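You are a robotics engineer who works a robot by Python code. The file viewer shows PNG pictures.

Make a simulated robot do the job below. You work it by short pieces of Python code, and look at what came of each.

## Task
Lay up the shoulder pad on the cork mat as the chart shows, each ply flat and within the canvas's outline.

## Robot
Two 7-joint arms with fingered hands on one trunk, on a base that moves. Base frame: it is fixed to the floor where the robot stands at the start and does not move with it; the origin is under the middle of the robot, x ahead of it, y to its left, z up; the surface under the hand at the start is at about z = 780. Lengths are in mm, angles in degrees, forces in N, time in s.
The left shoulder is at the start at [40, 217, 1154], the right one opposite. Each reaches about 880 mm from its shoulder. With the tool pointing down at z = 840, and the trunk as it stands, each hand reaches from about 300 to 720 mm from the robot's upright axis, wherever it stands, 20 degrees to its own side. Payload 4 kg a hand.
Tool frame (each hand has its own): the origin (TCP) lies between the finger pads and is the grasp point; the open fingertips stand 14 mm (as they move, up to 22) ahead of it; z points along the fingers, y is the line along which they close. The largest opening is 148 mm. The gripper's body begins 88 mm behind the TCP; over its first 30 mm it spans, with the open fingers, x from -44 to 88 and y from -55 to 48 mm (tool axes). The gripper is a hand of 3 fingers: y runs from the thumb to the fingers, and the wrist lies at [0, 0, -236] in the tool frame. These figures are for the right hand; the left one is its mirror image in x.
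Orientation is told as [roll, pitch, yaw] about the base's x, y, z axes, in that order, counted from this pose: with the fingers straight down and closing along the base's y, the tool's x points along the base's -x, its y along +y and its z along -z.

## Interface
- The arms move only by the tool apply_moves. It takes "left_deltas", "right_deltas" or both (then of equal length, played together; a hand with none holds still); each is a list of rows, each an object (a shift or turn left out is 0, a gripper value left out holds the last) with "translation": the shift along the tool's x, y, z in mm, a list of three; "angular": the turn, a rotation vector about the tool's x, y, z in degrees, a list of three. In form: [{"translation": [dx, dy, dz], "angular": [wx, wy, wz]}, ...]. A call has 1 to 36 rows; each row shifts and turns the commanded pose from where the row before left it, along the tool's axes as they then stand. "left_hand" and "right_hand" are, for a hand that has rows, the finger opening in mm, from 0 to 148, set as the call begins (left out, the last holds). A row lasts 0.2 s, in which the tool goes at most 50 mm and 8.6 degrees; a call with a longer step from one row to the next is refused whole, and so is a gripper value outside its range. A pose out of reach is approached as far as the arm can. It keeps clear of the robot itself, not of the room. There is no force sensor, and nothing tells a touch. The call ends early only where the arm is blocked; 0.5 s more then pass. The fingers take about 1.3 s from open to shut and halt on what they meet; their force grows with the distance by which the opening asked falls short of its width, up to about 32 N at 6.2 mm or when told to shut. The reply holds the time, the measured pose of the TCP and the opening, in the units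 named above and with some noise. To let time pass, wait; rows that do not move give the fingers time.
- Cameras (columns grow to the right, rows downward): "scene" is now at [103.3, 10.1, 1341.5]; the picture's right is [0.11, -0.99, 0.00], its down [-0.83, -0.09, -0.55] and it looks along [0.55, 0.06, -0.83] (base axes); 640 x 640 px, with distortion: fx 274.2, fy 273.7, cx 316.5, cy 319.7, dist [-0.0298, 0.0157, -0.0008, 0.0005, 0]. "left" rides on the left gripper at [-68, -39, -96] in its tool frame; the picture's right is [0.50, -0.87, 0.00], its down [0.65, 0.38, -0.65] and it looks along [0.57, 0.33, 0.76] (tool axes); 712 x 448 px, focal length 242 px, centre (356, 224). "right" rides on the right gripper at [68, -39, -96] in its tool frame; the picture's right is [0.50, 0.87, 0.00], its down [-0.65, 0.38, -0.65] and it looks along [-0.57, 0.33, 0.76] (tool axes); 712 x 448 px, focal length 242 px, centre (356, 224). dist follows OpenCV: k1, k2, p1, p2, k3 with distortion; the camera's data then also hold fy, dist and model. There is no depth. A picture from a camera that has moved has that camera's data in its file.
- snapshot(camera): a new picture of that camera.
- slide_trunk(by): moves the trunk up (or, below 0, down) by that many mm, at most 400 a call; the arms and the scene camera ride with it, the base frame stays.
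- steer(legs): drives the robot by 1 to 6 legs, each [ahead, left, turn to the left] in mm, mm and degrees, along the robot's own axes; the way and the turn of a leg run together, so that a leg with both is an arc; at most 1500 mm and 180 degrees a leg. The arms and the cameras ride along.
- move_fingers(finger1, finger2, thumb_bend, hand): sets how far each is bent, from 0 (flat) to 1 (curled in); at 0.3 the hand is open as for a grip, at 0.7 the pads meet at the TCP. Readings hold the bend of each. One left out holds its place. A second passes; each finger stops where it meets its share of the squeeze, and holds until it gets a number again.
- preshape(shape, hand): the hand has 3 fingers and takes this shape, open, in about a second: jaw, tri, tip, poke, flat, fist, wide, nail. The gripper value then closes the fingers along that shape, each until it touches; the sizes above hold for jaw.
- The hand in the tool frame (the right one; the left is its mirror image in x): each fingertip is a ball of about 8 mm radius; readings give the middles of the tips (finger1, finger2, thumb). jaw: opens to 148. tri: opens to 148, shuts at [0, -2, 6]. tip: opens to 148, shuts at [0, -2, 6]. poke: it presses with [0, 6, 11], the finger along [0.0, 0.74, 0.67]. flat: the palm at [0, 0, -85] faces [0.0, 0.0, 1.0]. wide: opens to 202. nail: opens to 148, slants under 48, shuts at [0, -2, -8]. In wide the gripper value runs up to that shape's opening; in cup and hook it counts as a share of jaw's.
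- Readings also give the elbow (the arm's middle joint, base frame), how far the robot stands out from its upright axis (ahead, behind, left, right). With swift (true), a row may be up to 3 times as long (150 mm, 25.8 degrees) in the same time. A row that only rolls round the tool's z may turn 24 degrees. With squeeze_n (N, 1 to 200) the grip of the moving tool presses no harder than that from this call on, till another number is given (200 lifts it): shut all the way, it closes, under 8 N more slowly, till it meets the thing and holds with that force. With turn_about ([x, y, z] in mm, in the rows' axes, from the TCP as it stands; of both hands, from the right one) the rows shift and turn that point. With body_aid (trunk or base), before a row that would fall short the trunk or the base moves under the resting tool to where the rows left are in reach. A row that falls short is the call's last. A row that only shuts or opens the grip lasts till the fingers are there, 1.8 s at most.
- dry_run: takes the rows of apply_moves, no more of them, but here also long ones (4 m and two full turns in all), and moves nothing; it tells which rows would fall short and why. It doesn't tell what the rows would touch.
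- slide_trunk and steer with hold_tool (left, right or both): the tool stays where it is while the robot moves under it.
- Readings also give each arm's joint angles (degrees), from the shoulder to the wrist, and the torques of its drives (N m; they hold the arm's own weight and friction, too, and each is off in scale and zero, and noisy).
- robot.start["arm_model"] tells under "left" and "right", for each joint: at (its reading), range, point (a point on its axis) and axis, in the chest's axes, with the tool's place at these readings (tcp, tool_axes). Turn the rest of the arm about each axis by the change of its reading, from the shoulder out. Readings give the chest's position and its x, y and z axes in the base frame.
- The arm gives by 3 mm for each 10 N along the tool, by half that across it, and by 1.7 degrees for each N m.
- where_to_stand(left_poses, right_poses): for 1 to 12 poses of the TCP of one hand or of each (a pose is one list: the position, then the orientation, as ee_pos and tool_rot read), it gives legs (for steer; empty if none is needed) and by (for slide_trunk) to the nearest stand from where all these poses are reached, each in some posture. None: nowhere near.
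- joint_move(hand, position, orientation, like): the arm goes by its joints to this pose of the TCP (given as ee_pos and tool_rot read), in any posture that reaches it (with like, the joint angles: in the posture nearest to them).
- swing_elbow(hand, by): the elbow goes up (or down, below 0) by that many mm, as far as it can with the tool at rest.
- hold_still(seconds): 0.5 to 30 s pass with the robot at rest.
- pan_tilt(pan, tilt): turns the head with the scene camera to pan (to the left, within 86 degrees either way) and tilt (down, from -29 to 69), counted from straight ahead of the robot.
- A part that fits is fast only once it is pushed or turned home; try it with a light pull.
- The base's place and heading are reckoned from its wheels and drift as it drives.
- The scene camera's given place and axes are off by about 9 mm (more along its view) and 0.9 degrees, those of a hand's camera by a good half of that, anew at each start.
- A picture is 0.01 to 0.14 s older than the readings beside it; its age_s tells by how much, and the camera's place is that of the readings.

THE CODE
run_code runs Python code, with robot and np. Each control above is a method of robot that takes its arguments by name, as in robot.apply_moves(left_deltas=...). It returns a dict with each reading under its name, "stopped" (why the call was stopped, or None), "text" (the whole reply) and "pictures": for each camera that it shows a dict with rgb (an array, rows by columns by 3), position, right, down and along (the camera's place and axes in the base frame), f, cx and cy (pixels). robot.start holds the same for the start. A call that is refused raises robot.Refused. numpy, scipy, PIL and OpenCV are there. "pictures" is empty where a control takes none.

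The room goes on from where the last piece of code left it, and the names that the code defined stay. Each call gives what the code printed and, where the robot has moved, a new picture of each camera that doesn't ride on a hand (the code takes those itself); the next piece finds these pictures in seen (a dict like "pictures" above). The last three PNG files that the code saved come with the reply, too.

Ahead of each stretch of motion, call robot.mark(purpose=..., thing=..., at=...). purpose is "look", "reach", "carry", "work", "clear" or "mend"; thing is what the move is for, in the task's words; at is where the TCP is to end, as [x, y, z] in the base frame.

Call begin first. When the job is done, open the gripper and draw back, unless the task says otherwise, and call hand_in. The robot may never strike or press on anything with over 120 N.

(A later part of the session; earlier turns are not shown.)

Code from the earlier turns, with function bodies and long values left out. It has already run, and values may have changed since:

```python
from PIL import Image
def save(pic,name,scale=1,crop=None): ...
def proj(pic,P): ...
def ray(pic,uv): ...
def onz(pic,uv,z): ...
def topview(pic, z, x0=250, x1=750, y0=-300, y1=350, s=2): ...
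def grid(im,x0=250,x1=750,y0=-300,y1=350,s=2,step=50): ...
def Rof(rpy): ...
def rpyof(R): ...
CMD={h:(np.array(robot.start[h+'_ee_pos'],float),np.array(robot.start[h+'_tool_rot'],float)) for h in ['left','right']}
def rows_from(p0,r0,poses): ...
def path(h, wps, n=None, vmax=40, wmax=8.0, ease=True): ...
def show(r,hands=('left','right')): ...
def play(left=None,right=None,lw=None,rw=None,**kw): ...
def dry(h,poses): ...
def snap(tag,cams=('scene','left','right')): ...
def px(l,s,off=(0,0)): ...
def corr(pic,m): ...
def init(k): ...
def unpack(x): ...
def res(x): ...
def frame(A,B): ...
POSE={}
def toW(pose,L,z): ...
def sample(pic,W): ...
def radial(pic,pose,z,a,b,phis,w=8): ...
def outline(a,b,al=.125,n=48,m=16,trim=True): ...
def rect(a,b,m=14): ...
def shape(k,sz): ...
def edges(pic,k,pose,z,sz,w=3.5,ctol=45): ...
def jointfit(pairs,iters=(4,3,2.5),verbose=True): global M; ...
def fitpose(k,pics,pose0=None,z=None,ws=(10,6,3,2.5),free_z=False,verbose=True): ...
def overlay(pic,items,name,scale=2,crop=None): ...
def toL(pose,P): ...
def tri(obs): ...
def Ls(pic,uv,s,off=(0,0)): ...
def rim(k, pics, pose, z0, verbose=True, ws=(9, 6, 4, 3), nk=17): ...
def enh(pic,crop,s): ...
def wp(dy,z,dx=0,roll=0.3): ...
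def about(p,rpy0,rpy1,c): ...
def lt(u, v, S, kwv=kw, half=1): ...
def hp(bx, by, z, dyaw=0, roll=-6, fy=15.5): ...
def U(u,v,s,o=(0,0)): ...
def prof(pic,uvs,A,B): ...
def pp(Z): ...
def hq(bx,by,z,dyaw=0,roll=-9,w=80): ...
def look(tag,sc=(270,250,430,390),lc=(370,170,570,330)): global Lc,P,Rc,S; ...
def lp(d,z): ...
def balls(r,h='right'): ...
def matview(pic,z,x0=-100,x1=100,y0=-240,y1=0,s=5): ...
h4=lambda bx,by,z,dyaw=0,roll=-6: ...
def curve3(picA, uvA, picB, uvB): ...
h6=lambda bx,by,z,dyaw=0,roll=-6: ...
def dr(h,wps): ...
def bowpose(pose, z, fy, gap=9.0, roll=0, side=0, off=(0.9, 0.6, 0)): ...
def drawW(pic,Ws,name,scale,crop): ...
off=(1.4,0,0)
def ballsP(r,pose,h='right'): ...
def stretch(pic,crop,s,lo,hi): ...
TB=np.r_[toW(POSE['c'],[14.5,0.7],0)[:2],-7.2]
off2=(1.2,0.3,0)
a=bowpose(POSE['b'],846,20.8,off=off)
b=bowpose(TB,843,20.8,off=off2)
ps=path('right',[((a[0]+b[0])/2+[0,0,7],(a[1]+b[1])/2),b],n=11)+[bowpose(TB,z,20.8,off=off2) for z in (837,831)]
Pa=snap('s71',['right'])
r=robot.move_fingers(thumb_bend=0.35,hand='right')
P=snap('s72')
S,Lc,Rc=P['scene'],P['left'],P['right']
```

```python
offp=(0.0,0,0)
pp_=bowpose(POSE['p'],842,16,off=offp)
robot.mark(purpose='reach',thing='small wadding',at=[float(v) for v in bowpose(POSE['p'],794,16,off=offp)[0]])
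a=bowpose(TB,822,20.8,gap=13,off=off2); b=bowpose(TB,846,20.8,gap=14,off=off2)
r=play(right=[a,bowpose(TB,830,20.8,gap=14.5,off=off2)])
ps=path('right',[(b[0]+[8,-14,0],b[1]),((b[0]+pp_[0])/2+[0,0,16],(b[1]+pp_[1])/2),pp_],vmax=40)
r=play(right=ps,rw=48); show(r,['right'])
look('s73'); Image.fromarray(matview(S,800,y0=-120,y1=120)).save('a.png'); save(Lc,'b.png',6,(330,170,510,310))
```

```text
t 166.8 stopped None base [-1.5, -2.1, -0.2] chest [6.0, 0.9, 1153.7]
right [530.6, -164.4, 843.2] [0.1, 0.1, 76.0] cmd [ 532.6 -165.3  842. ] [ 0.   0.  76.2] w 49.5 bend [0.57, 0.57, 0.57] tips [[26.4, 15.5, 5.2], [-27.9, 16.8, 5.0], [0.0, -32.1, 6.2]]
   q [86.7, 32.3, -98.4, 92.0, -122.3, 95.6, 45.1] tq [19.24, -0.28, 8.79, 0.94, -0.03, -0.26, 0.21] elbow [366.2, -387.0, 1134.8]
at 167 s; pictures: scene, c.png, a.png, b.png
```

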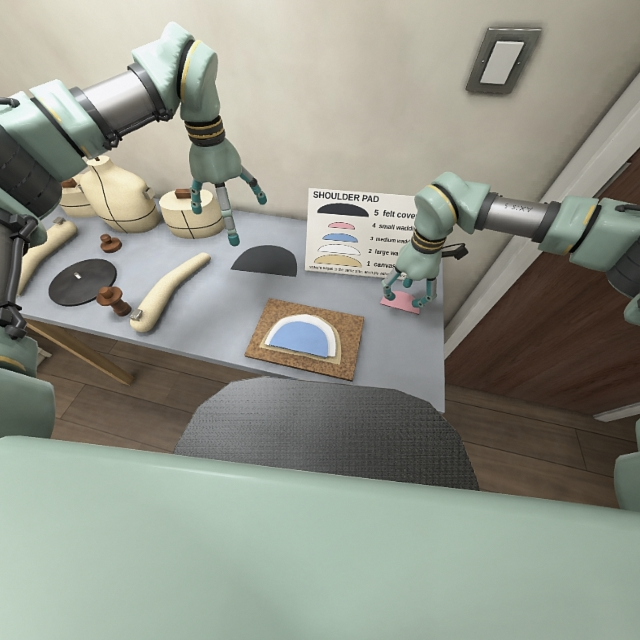

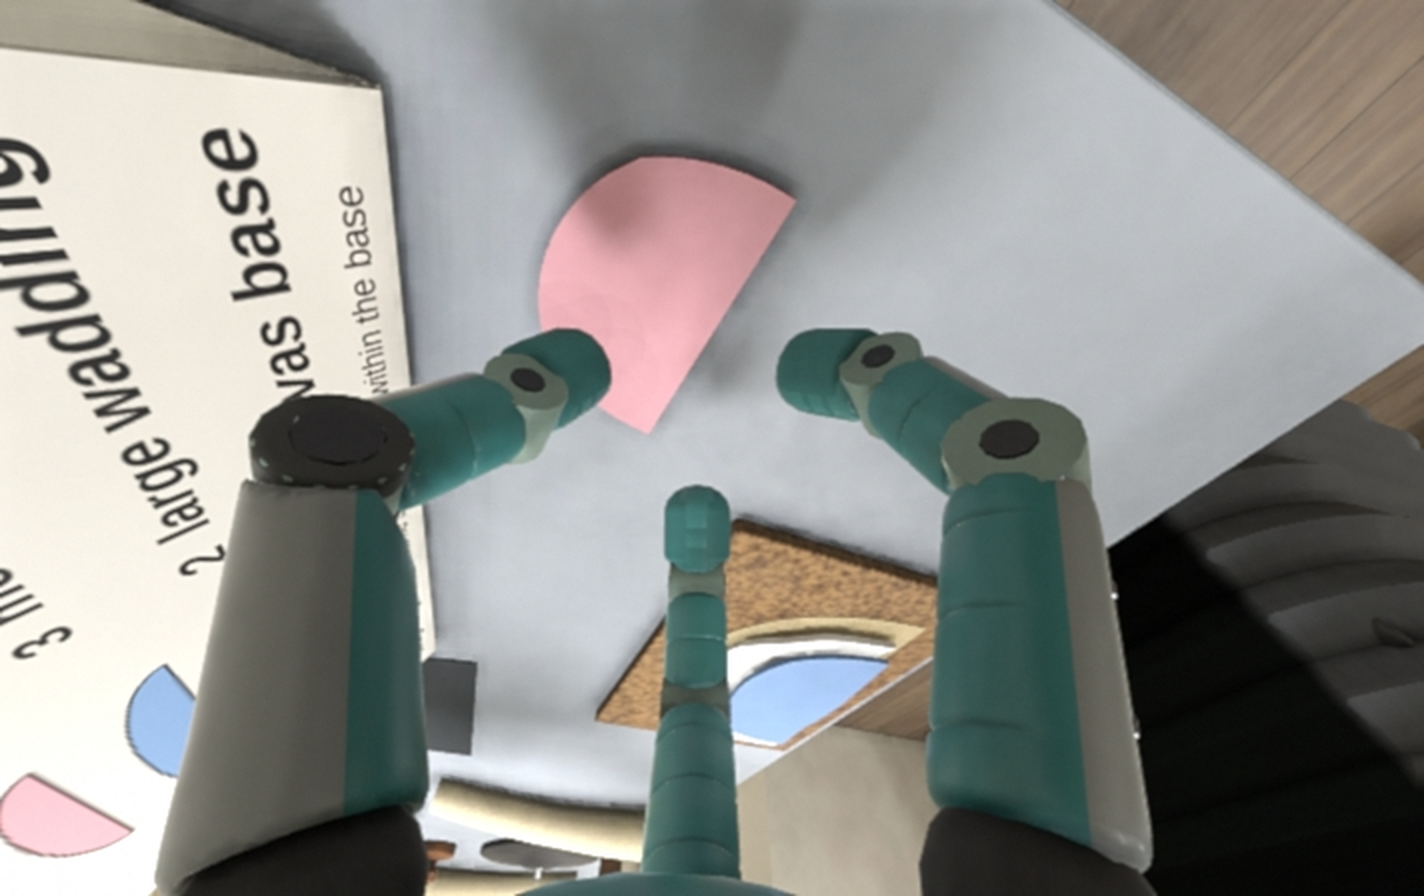

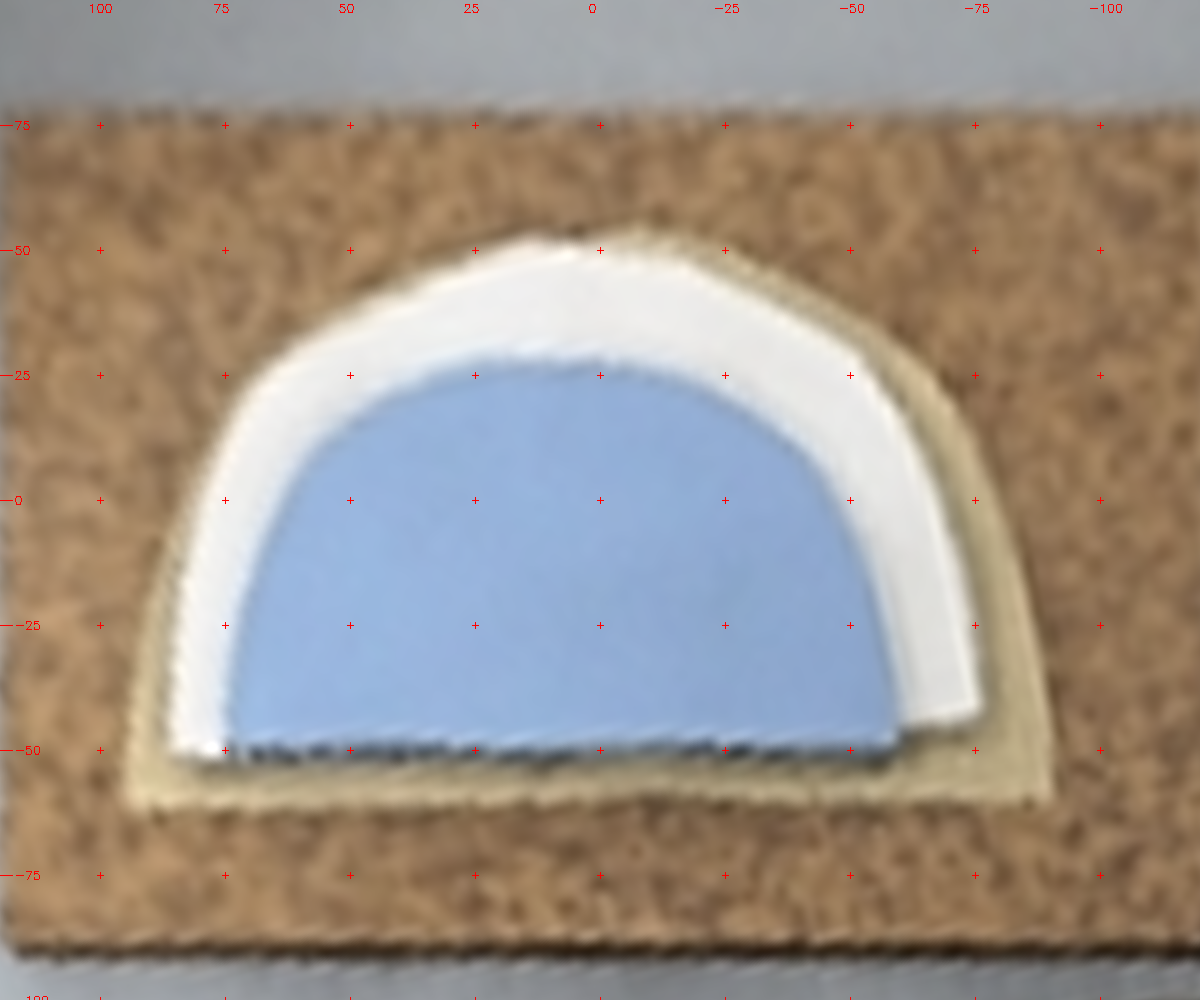

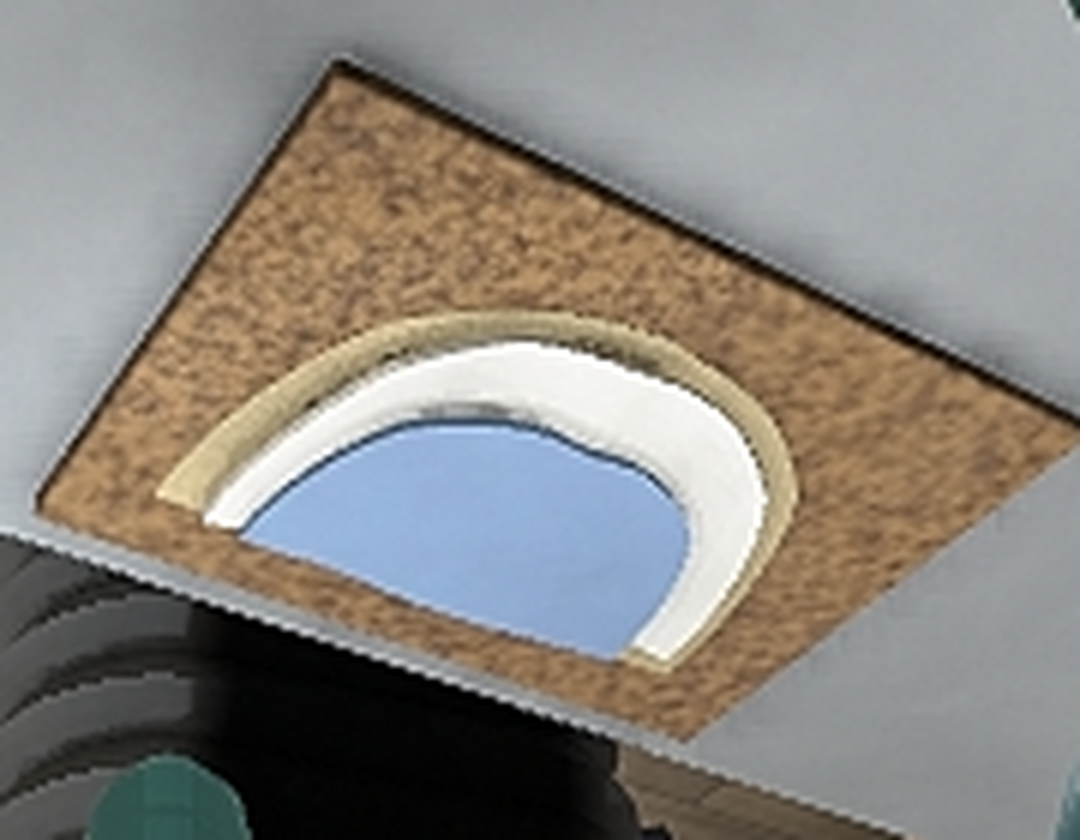

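```python
PB0=POSE['b'].copy()
pc=fitpose('c',[S,Lc],pose0=POSE['c'],z=792,ws=(5,3,2.5))
pb=fitpose('b',[S,Lc,Rc],pose0=TB+[-4,0,0],z=804,ws=(6,4,3,2.5),free_z=True)
print('blue in canvas',toL(pc,pb),pb[2]-pc[2])
Wb=rim('b',[S,Lc,Rc],pb,804,ws=(6,4,3)); Ww=rim('w',[S,Lc],POSE['w'],799,ws=(6,4,3))
print('pink'); pk=fitpose('p',[Rc],ws=(6,4,3,2.5)); fitpose('p',[S],ws=(6,4,3,2.5)); print(POSE['p'])
drawW(S,[Wb,Ww],'a.png',10,(245,300,365,385)); drawW(Lc,[Wb,Ww],'b.png',8,(340,205,470,300))
```

```text
c pose [363.65  71.24  -7.15] z 792 n [18, 38] mad px 0.31 p90 1.03
b pose [370.9   74.94  -7.54] z 804.2 n [64, 63, 47] mad px 0.49 p90 1.84
blue in canvas [6.74 4.57] -0.3967847846398822
arc  y [-68 -66 -64 -60 -55 -48 -39 -29 -19  -9   2  12  22  32  42  51  57  61  65  67]
     z [802.6 801.8 801.8 801.9 802.  802.3 802.6 803.4 804.1 805.6 807.3 807.6 806.9 806.2 806.  805.8 805.5 807.  806.7 805.7]
edge y [ 63  56  50  44  37  31  24  18  11   5  -2  -8 -15 -21 -27 -34 -40 -47 -53 -60]
     z [803.6 803.7 803.7 803.5 803.3 803.4 803.8 804.  804.  803.9 804.  804.4 804.4 804.1 803.4 802.9 802.5 801.9 801.3 801.3]
arc  y [-83 -82 -78 -74 -67 -59 -48 -36 -23 -11   2  15  27  40  51  62  70  75  80  82]
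     z [801.9 801.9 802.  802.2 801.3 799.5 798.4 798.9 800.4 802.  802.4 800.7 799.1 799.6 801.3 801.6 802.5 802.9 802.4 802.1]
edge y [ 77  69  61  53  46  38  30  22  14   6  -2 -10 -18 -26 -34 -42 -50 -57 -65 -73]
     z [803.9 801.3 793.2 780.8 776.2 778.7 784.6 789.5 792.4 794.3 795.6 796.5 797.2 797.7 798.1 798.4 798.6 798.9 799.1 799.3]
pink
p pose [ 527.03 -162.53  -13.77] z 785.5 n [54] mad px 0.24 p90 0.67
p pose [ 525.9  -163.45  -13.92] z 785.5 n [45] mad px 0.12 p90 0.27
[ 525.84 -163.65  -13.83]
at 167 s; pictures: a.png, b.png
```

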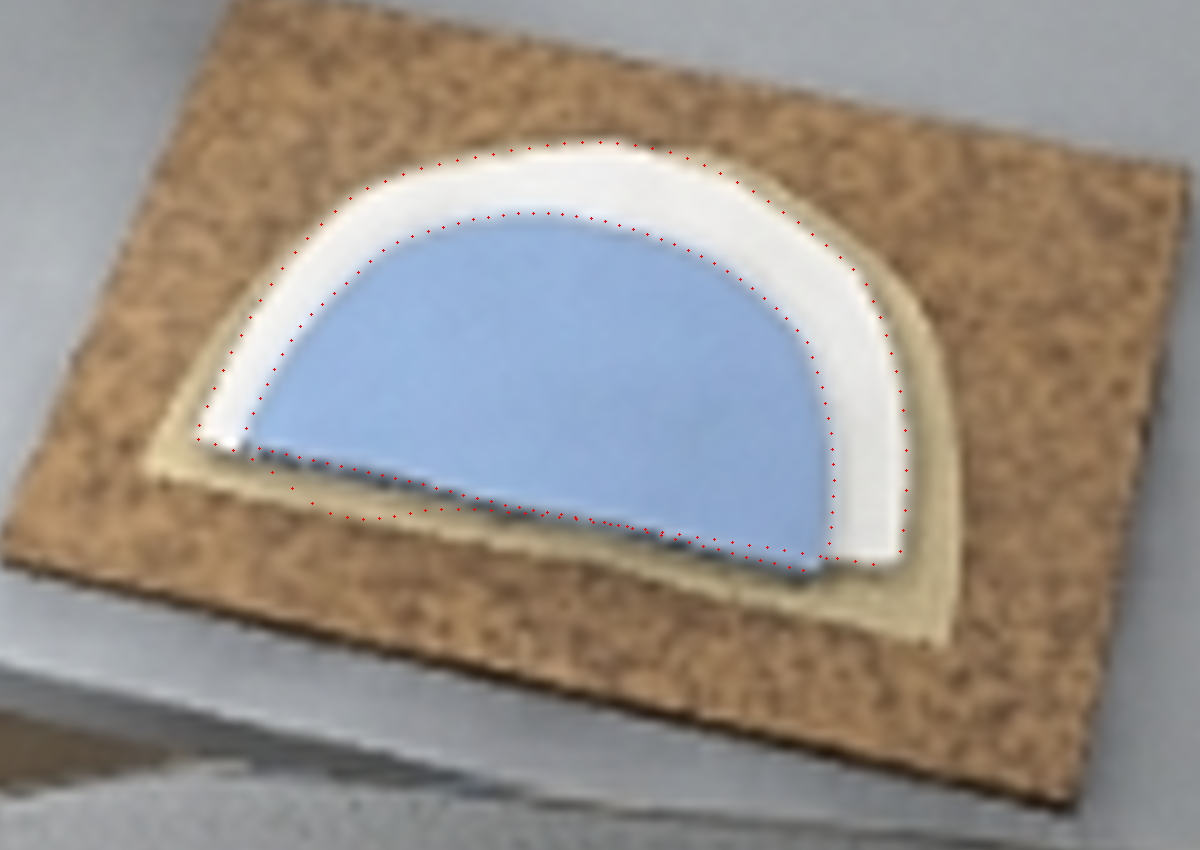

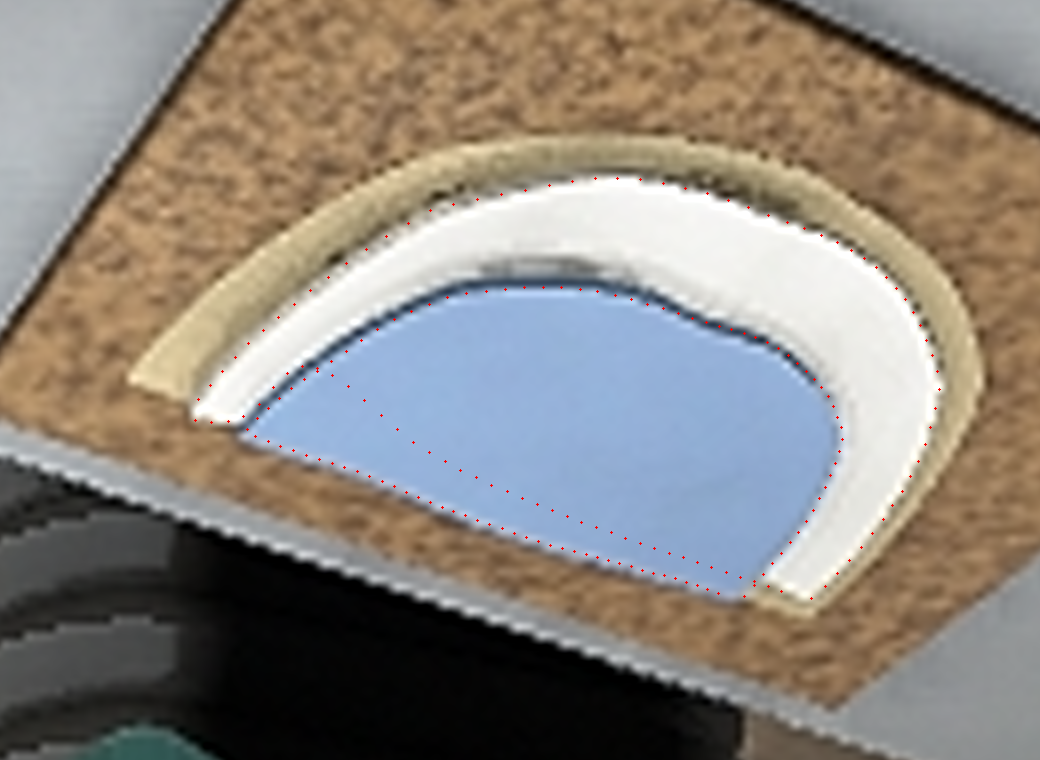

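```python
POSE['b']=pb; POSE['c']=pc; POSE['p']=np.array([526.8,-162.7,-13.8]); offp=(0.8,-0.4,0)
bp=lambda pose,z,**k: bowpose(pose,z,16,off=offp,**k)
robot.mark(purpose='reach',thing='small wadding',at=[float(v) for v in bp(POSE['p'],793.3,gap=9.5)[0]])
r=robot.move_fingers(thumb_bend=0.405,hand='right')
r=play(right=[bp(POSE['p'],z,gap=9.5) for z in (832,817,805,798,794.5,793)]); ballsP(r,POSE['p'])
Pa=snap('s74',['right']); save(Pa['right'],'b.png',2)
```

```text
balls [[-10.2, -26.0, 790.4], [-11.3, 28.3, 790.6], [68.2, -0.5, 789.4]]
at 169 s; pictures: scene, b.png
```

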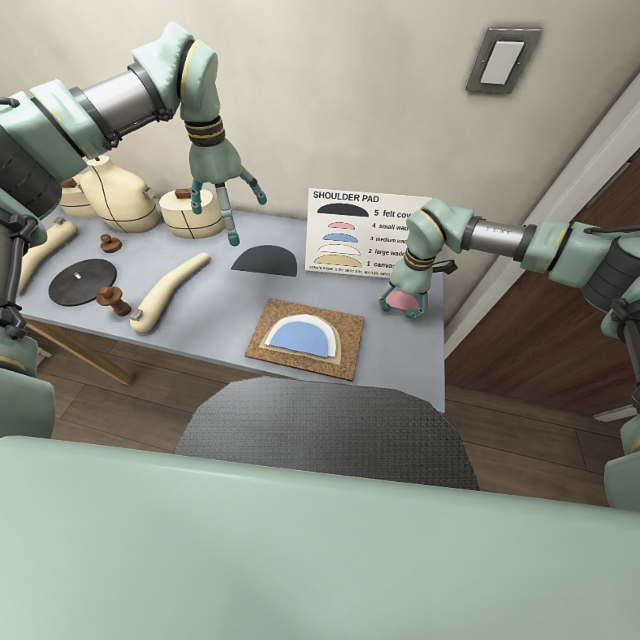

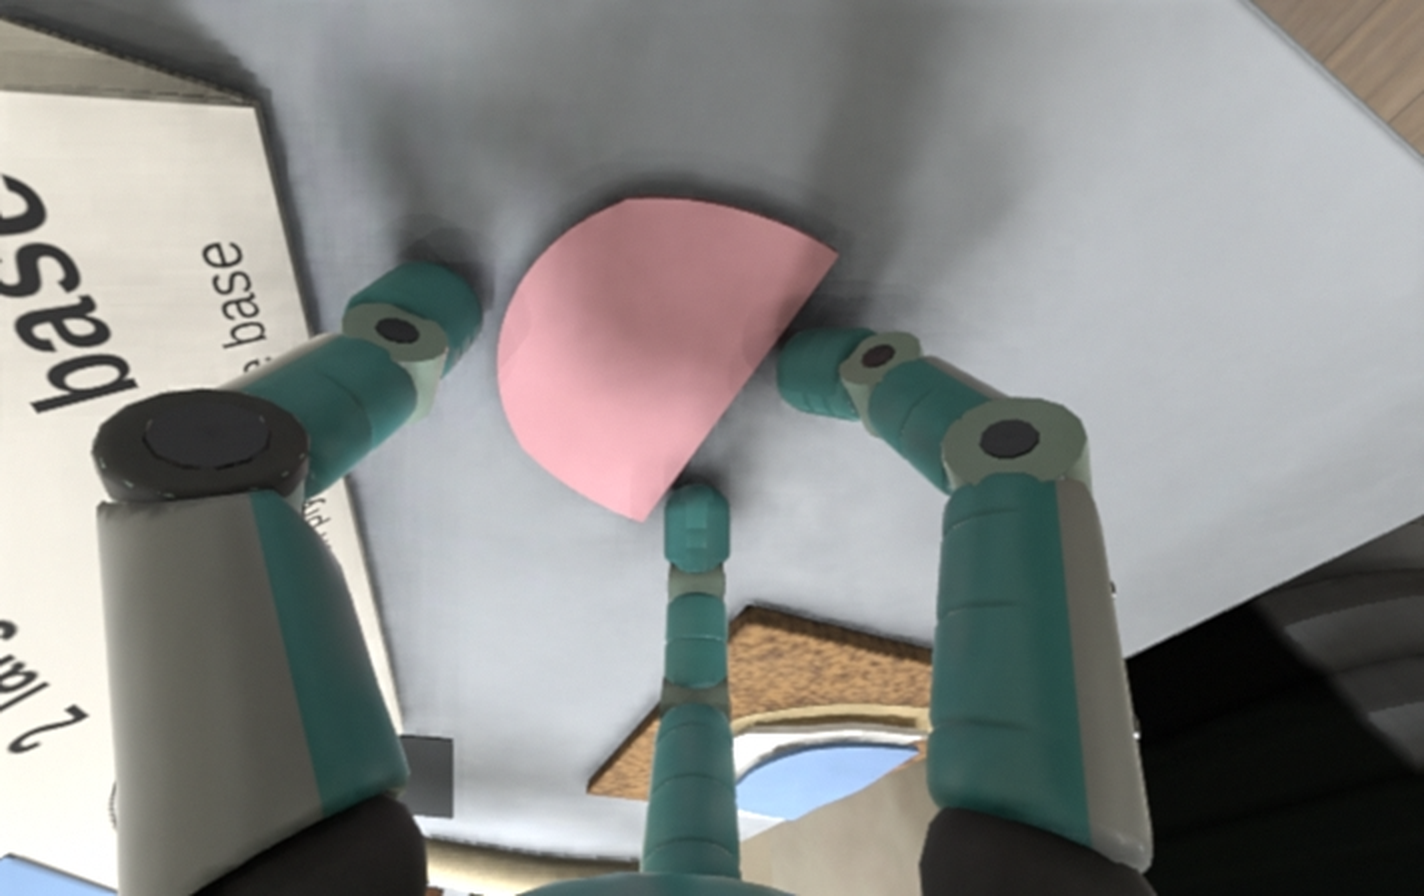

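```python
r=robot.move_fingers(thumb_bend=0.502,hand='right'); ballsP(r,POSE['p'])
Pa=snap('s75',['right']); save(Pa['right'],'b.png',2)
robot.mark(purpose='carry',thing='small wadding',at=[float(v) for v in bp(POSE['p'],830,gap=9.5)[0]])
r=play(right=[bp(POSE['p'],z,gap=9.5) for z in (795.5,798,801,805,810,816,823,830)]); ballsP(r,POSE['p'])
P=snap('s76'); S,Lc,Rc=P['scene'],P['left'],P['right']; save(Rc,'c.png',2); save(S,'a.png',8,(350,240,460,340))
```

```text
balls [[-10.2, -26.1, 790.4], [-11.3, 28.3, 790.6], [51.4, 0.5, 790.0]]
balls [[-8.9, -24.8, 825.7], [-8.8, 29.5, 825.1], [52.7, 1.8, 825.3]]
at 172 s; pictures: scene, b.png, c.png, a.png
```

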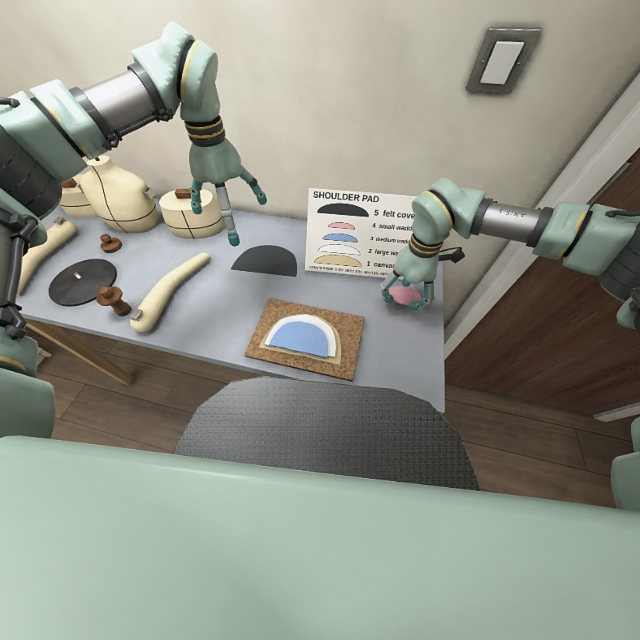

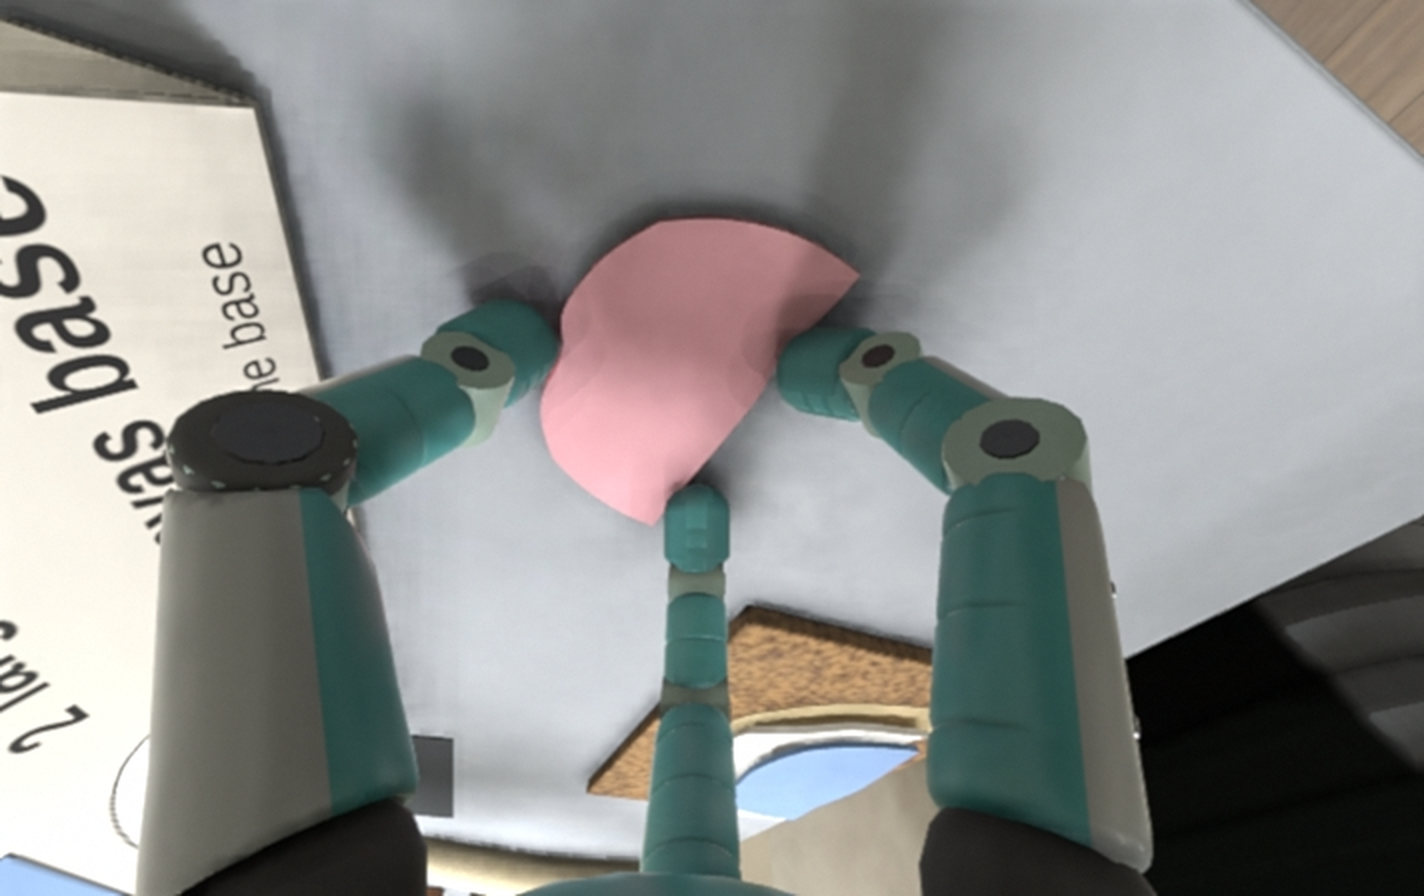

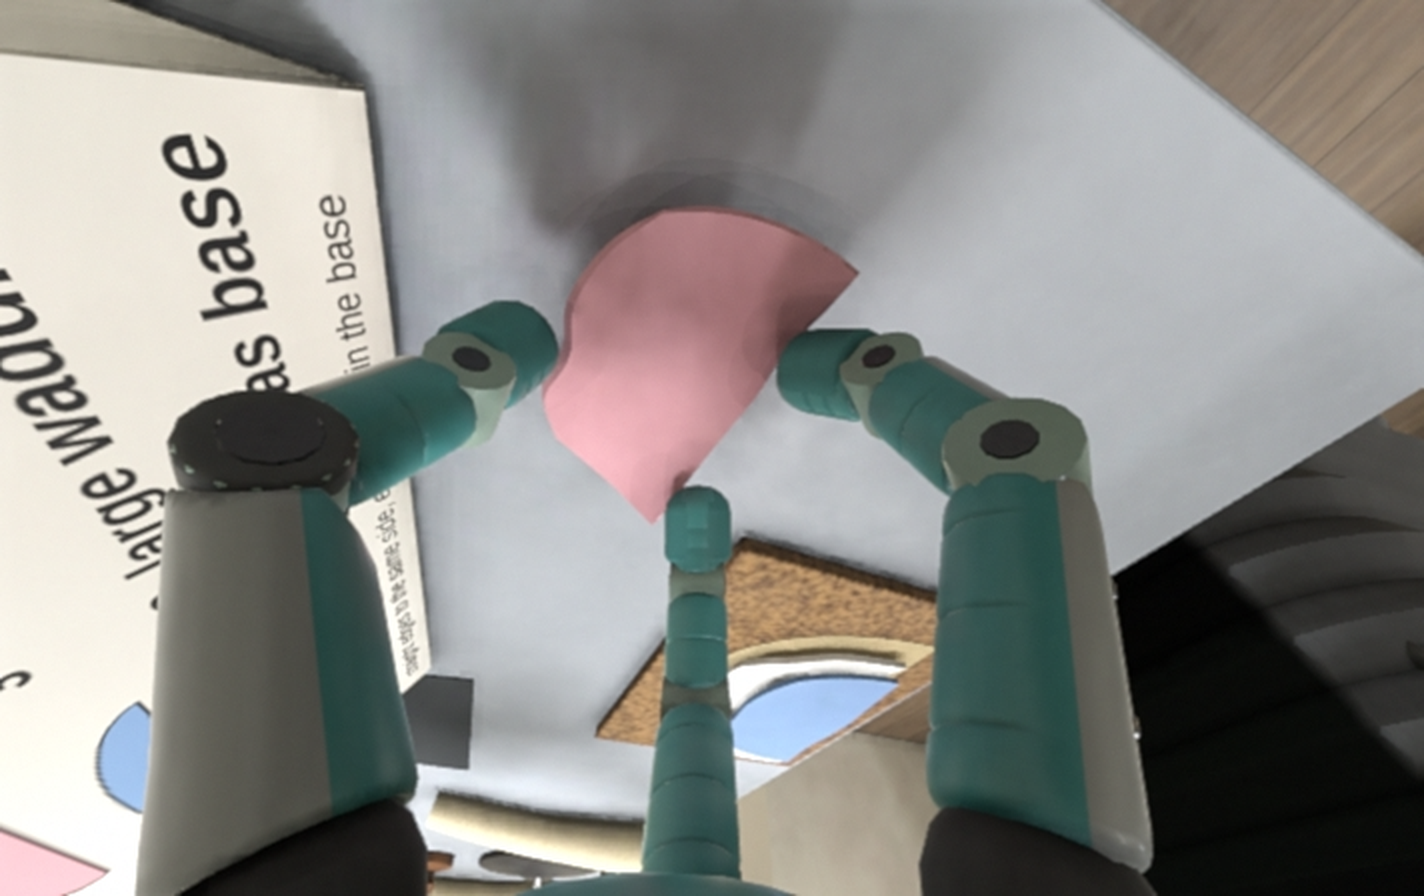

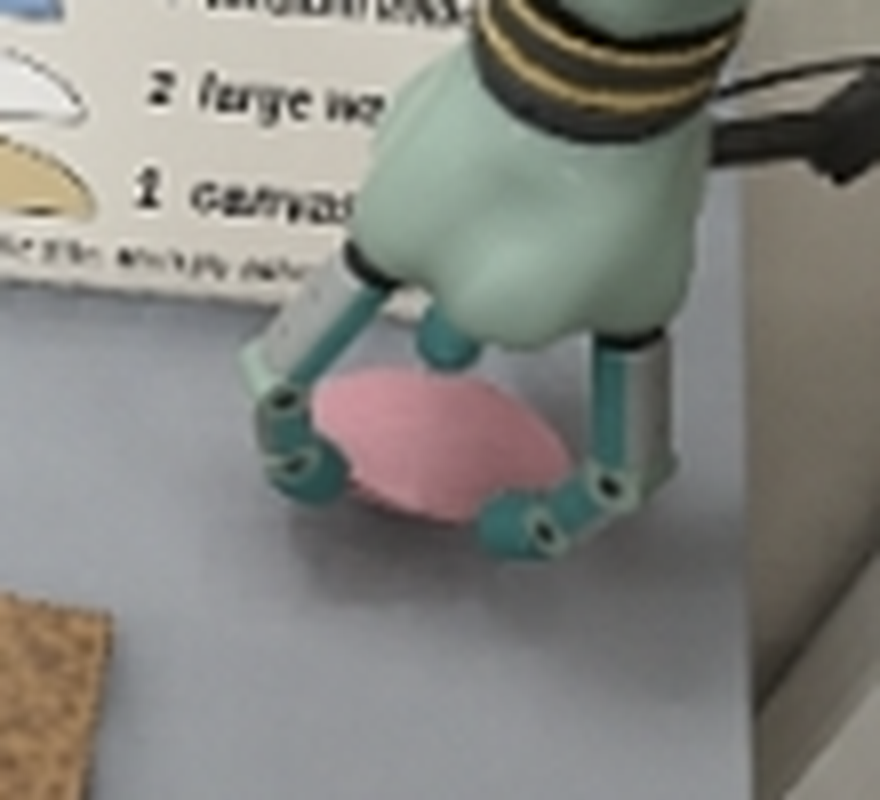

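```python
TP=np.r_[toW(POSE['b'],[4.5,-2.5],0)[:2],-7.4]
offp=(1.2,-0.9,0)
bq=lambda z,gap=3.5: bowpose(TP,z,16,gap=gap,off=offp)
robot.mark(purpose='carry',thing='small wadding',at=[float(v) for v in bq(821)[0]])
a=CMD['right']; b=bq(842)
ps=path('right',[(a[0]+[-12,16,13],a[1]),((a[0]+b[0])/2+[0,0,17],(a[1]+b[1])/2),b],n=14)+[bq(z) for z in (835,829,824.5,821.5)]
r=play(right=ps); ballsP(r,TP)
look('s77',sc=(245,280,365,385),lc=(330,170,530,330))
```

```text
balls [[-3.2, -26.9, 817.5], [-3.1, 27.4, 817.2], [58.4, -0.3, 817.1]]
at 176 s; pictures: scene, a.png, b.png, c.png
```

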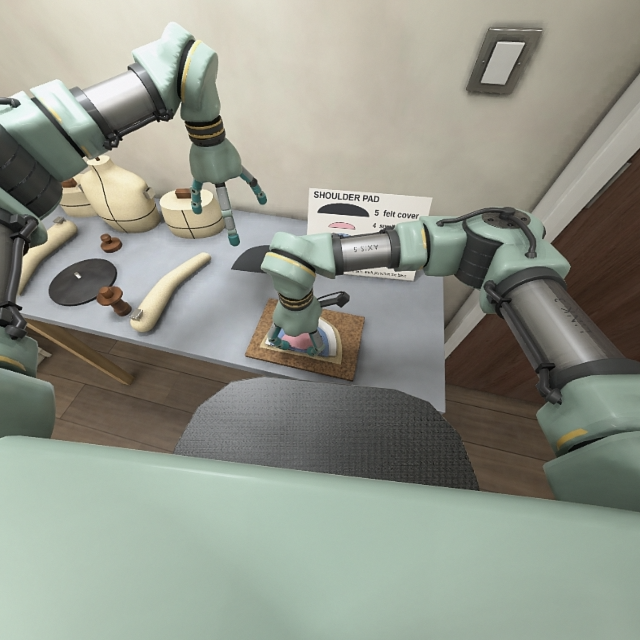

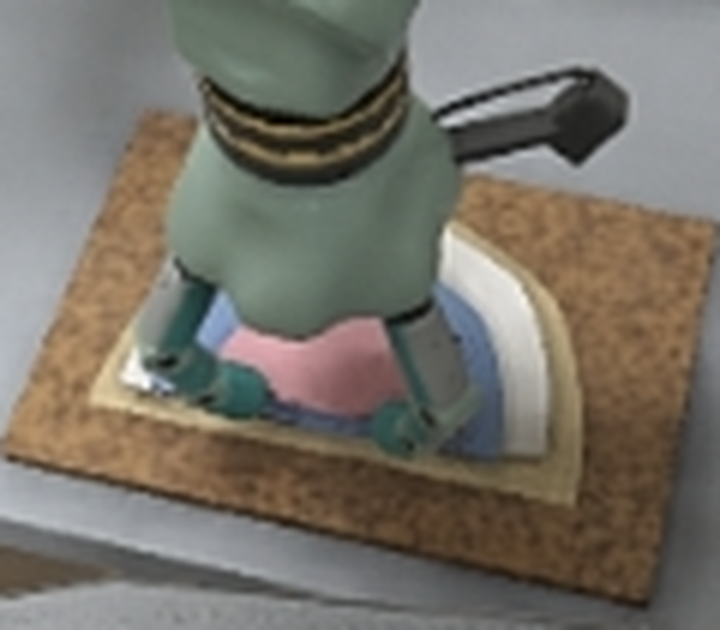

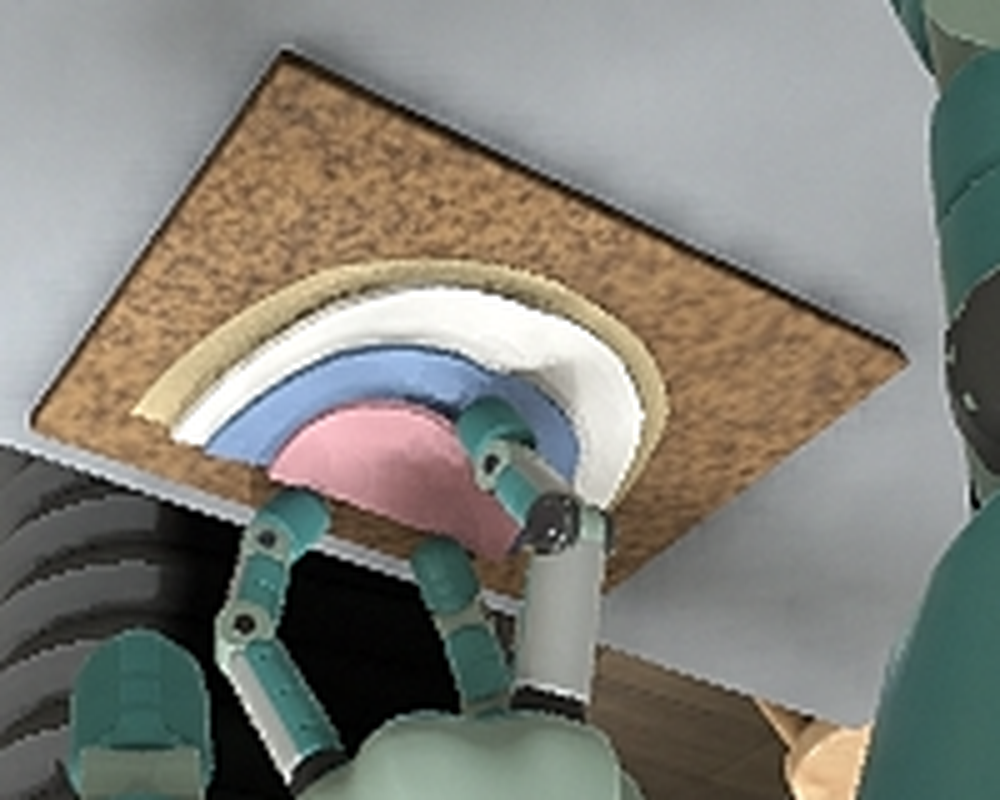

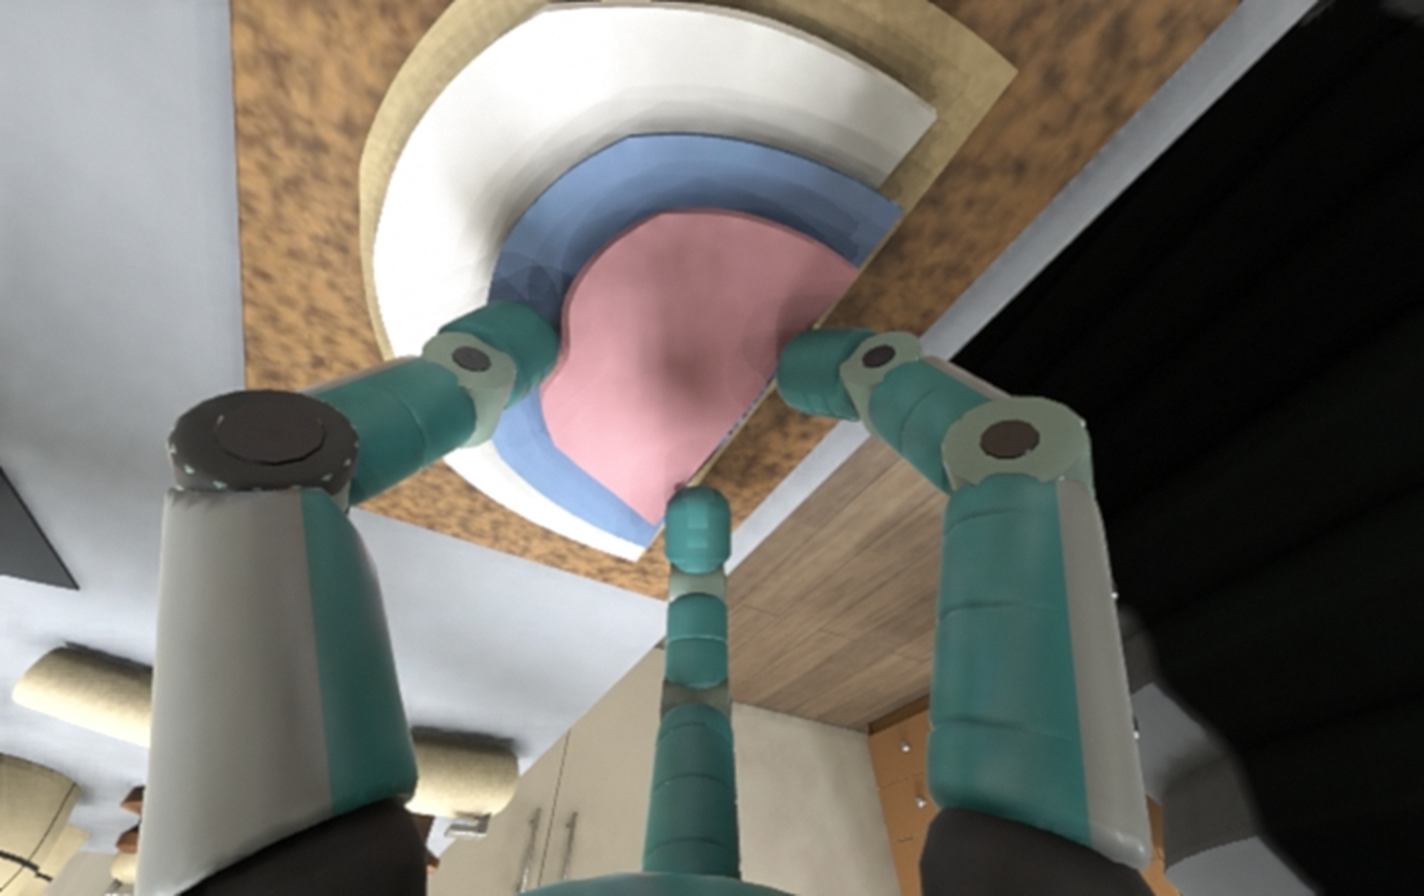

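```python
robot.mark(purpose='clear',thing='small wadding',at=[440,-125,935])
r=play(right=[bq(820.5),bq(820.5),bq(821)],rw=100); ballsP(r,TP)
Pa=snap('s78',['right']); save(Pa['right'],'b.png',2)
a=CMD['right']
ps=path('right',[(a[0]+[0,0,28],a[1]),(a[0]+[20,-75,85],[0,0,78]),([440,-125,935],[0,0,72])],vmax=38)
r=play(right=ps,rw=148); show(r)
P=snap('s79'); S,Lc,Rc=P['scene'],P['left'],P['right']; save(Rc,'c.png',2); save(Lc,'a.png',6,(330,170,510,310))
```

```text
balls [[-15.4, -49.3, 815.6], [-15.0, 48.6, 815.8], [71.0, 0.0, 814.7]]
t 179.9 stopped None base [-1.5, -2.1, -0.2] chest [5.2, 0.9, 1153.8]
left [589.4, 240.2, 986.9] [0.0, 0.0, 50.0] cmd [590. 240. 985.] [ 0.  0. 50.] w 147.7 bend [0.3, 0.3, 0.3] tips [[-71.3, 40.8, 6.4], [71.7, 40.6, 6.3], [0.4, -81.4, 5.3]]
   q [95.8, 34.5, -86.7, 75.4, -128.2, 120.1, -39.7] tq [20.7, -0.63, 6.76, 0.61, 0.01, 0.01, -0.04] elbow [354.7, 400.4, 1189.3]
right [439.5, -124.6, 934.4] [0.0, -0.1, 72.0] cmd [ 440. -125.  935.] [ 0.  0. 72.] w 147.8 bend [0.3, 0.3, 0.3] tips [[71.1, 40.7, 6.1], [-71.1, 40.8, 5.4], [0.3, -82.4, 5.9]]
   q [94.9, 33.7, -92.8, 114.7, -120.5, 106.8, 64.9] tq [17.36, -0.73, 8.86, 0.45, -0.05, -0.22, 0.23] elbow [361.5, -392.9, 1183.2]
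at 180 s; pictures: scene, b.png, c.png, a.png
```

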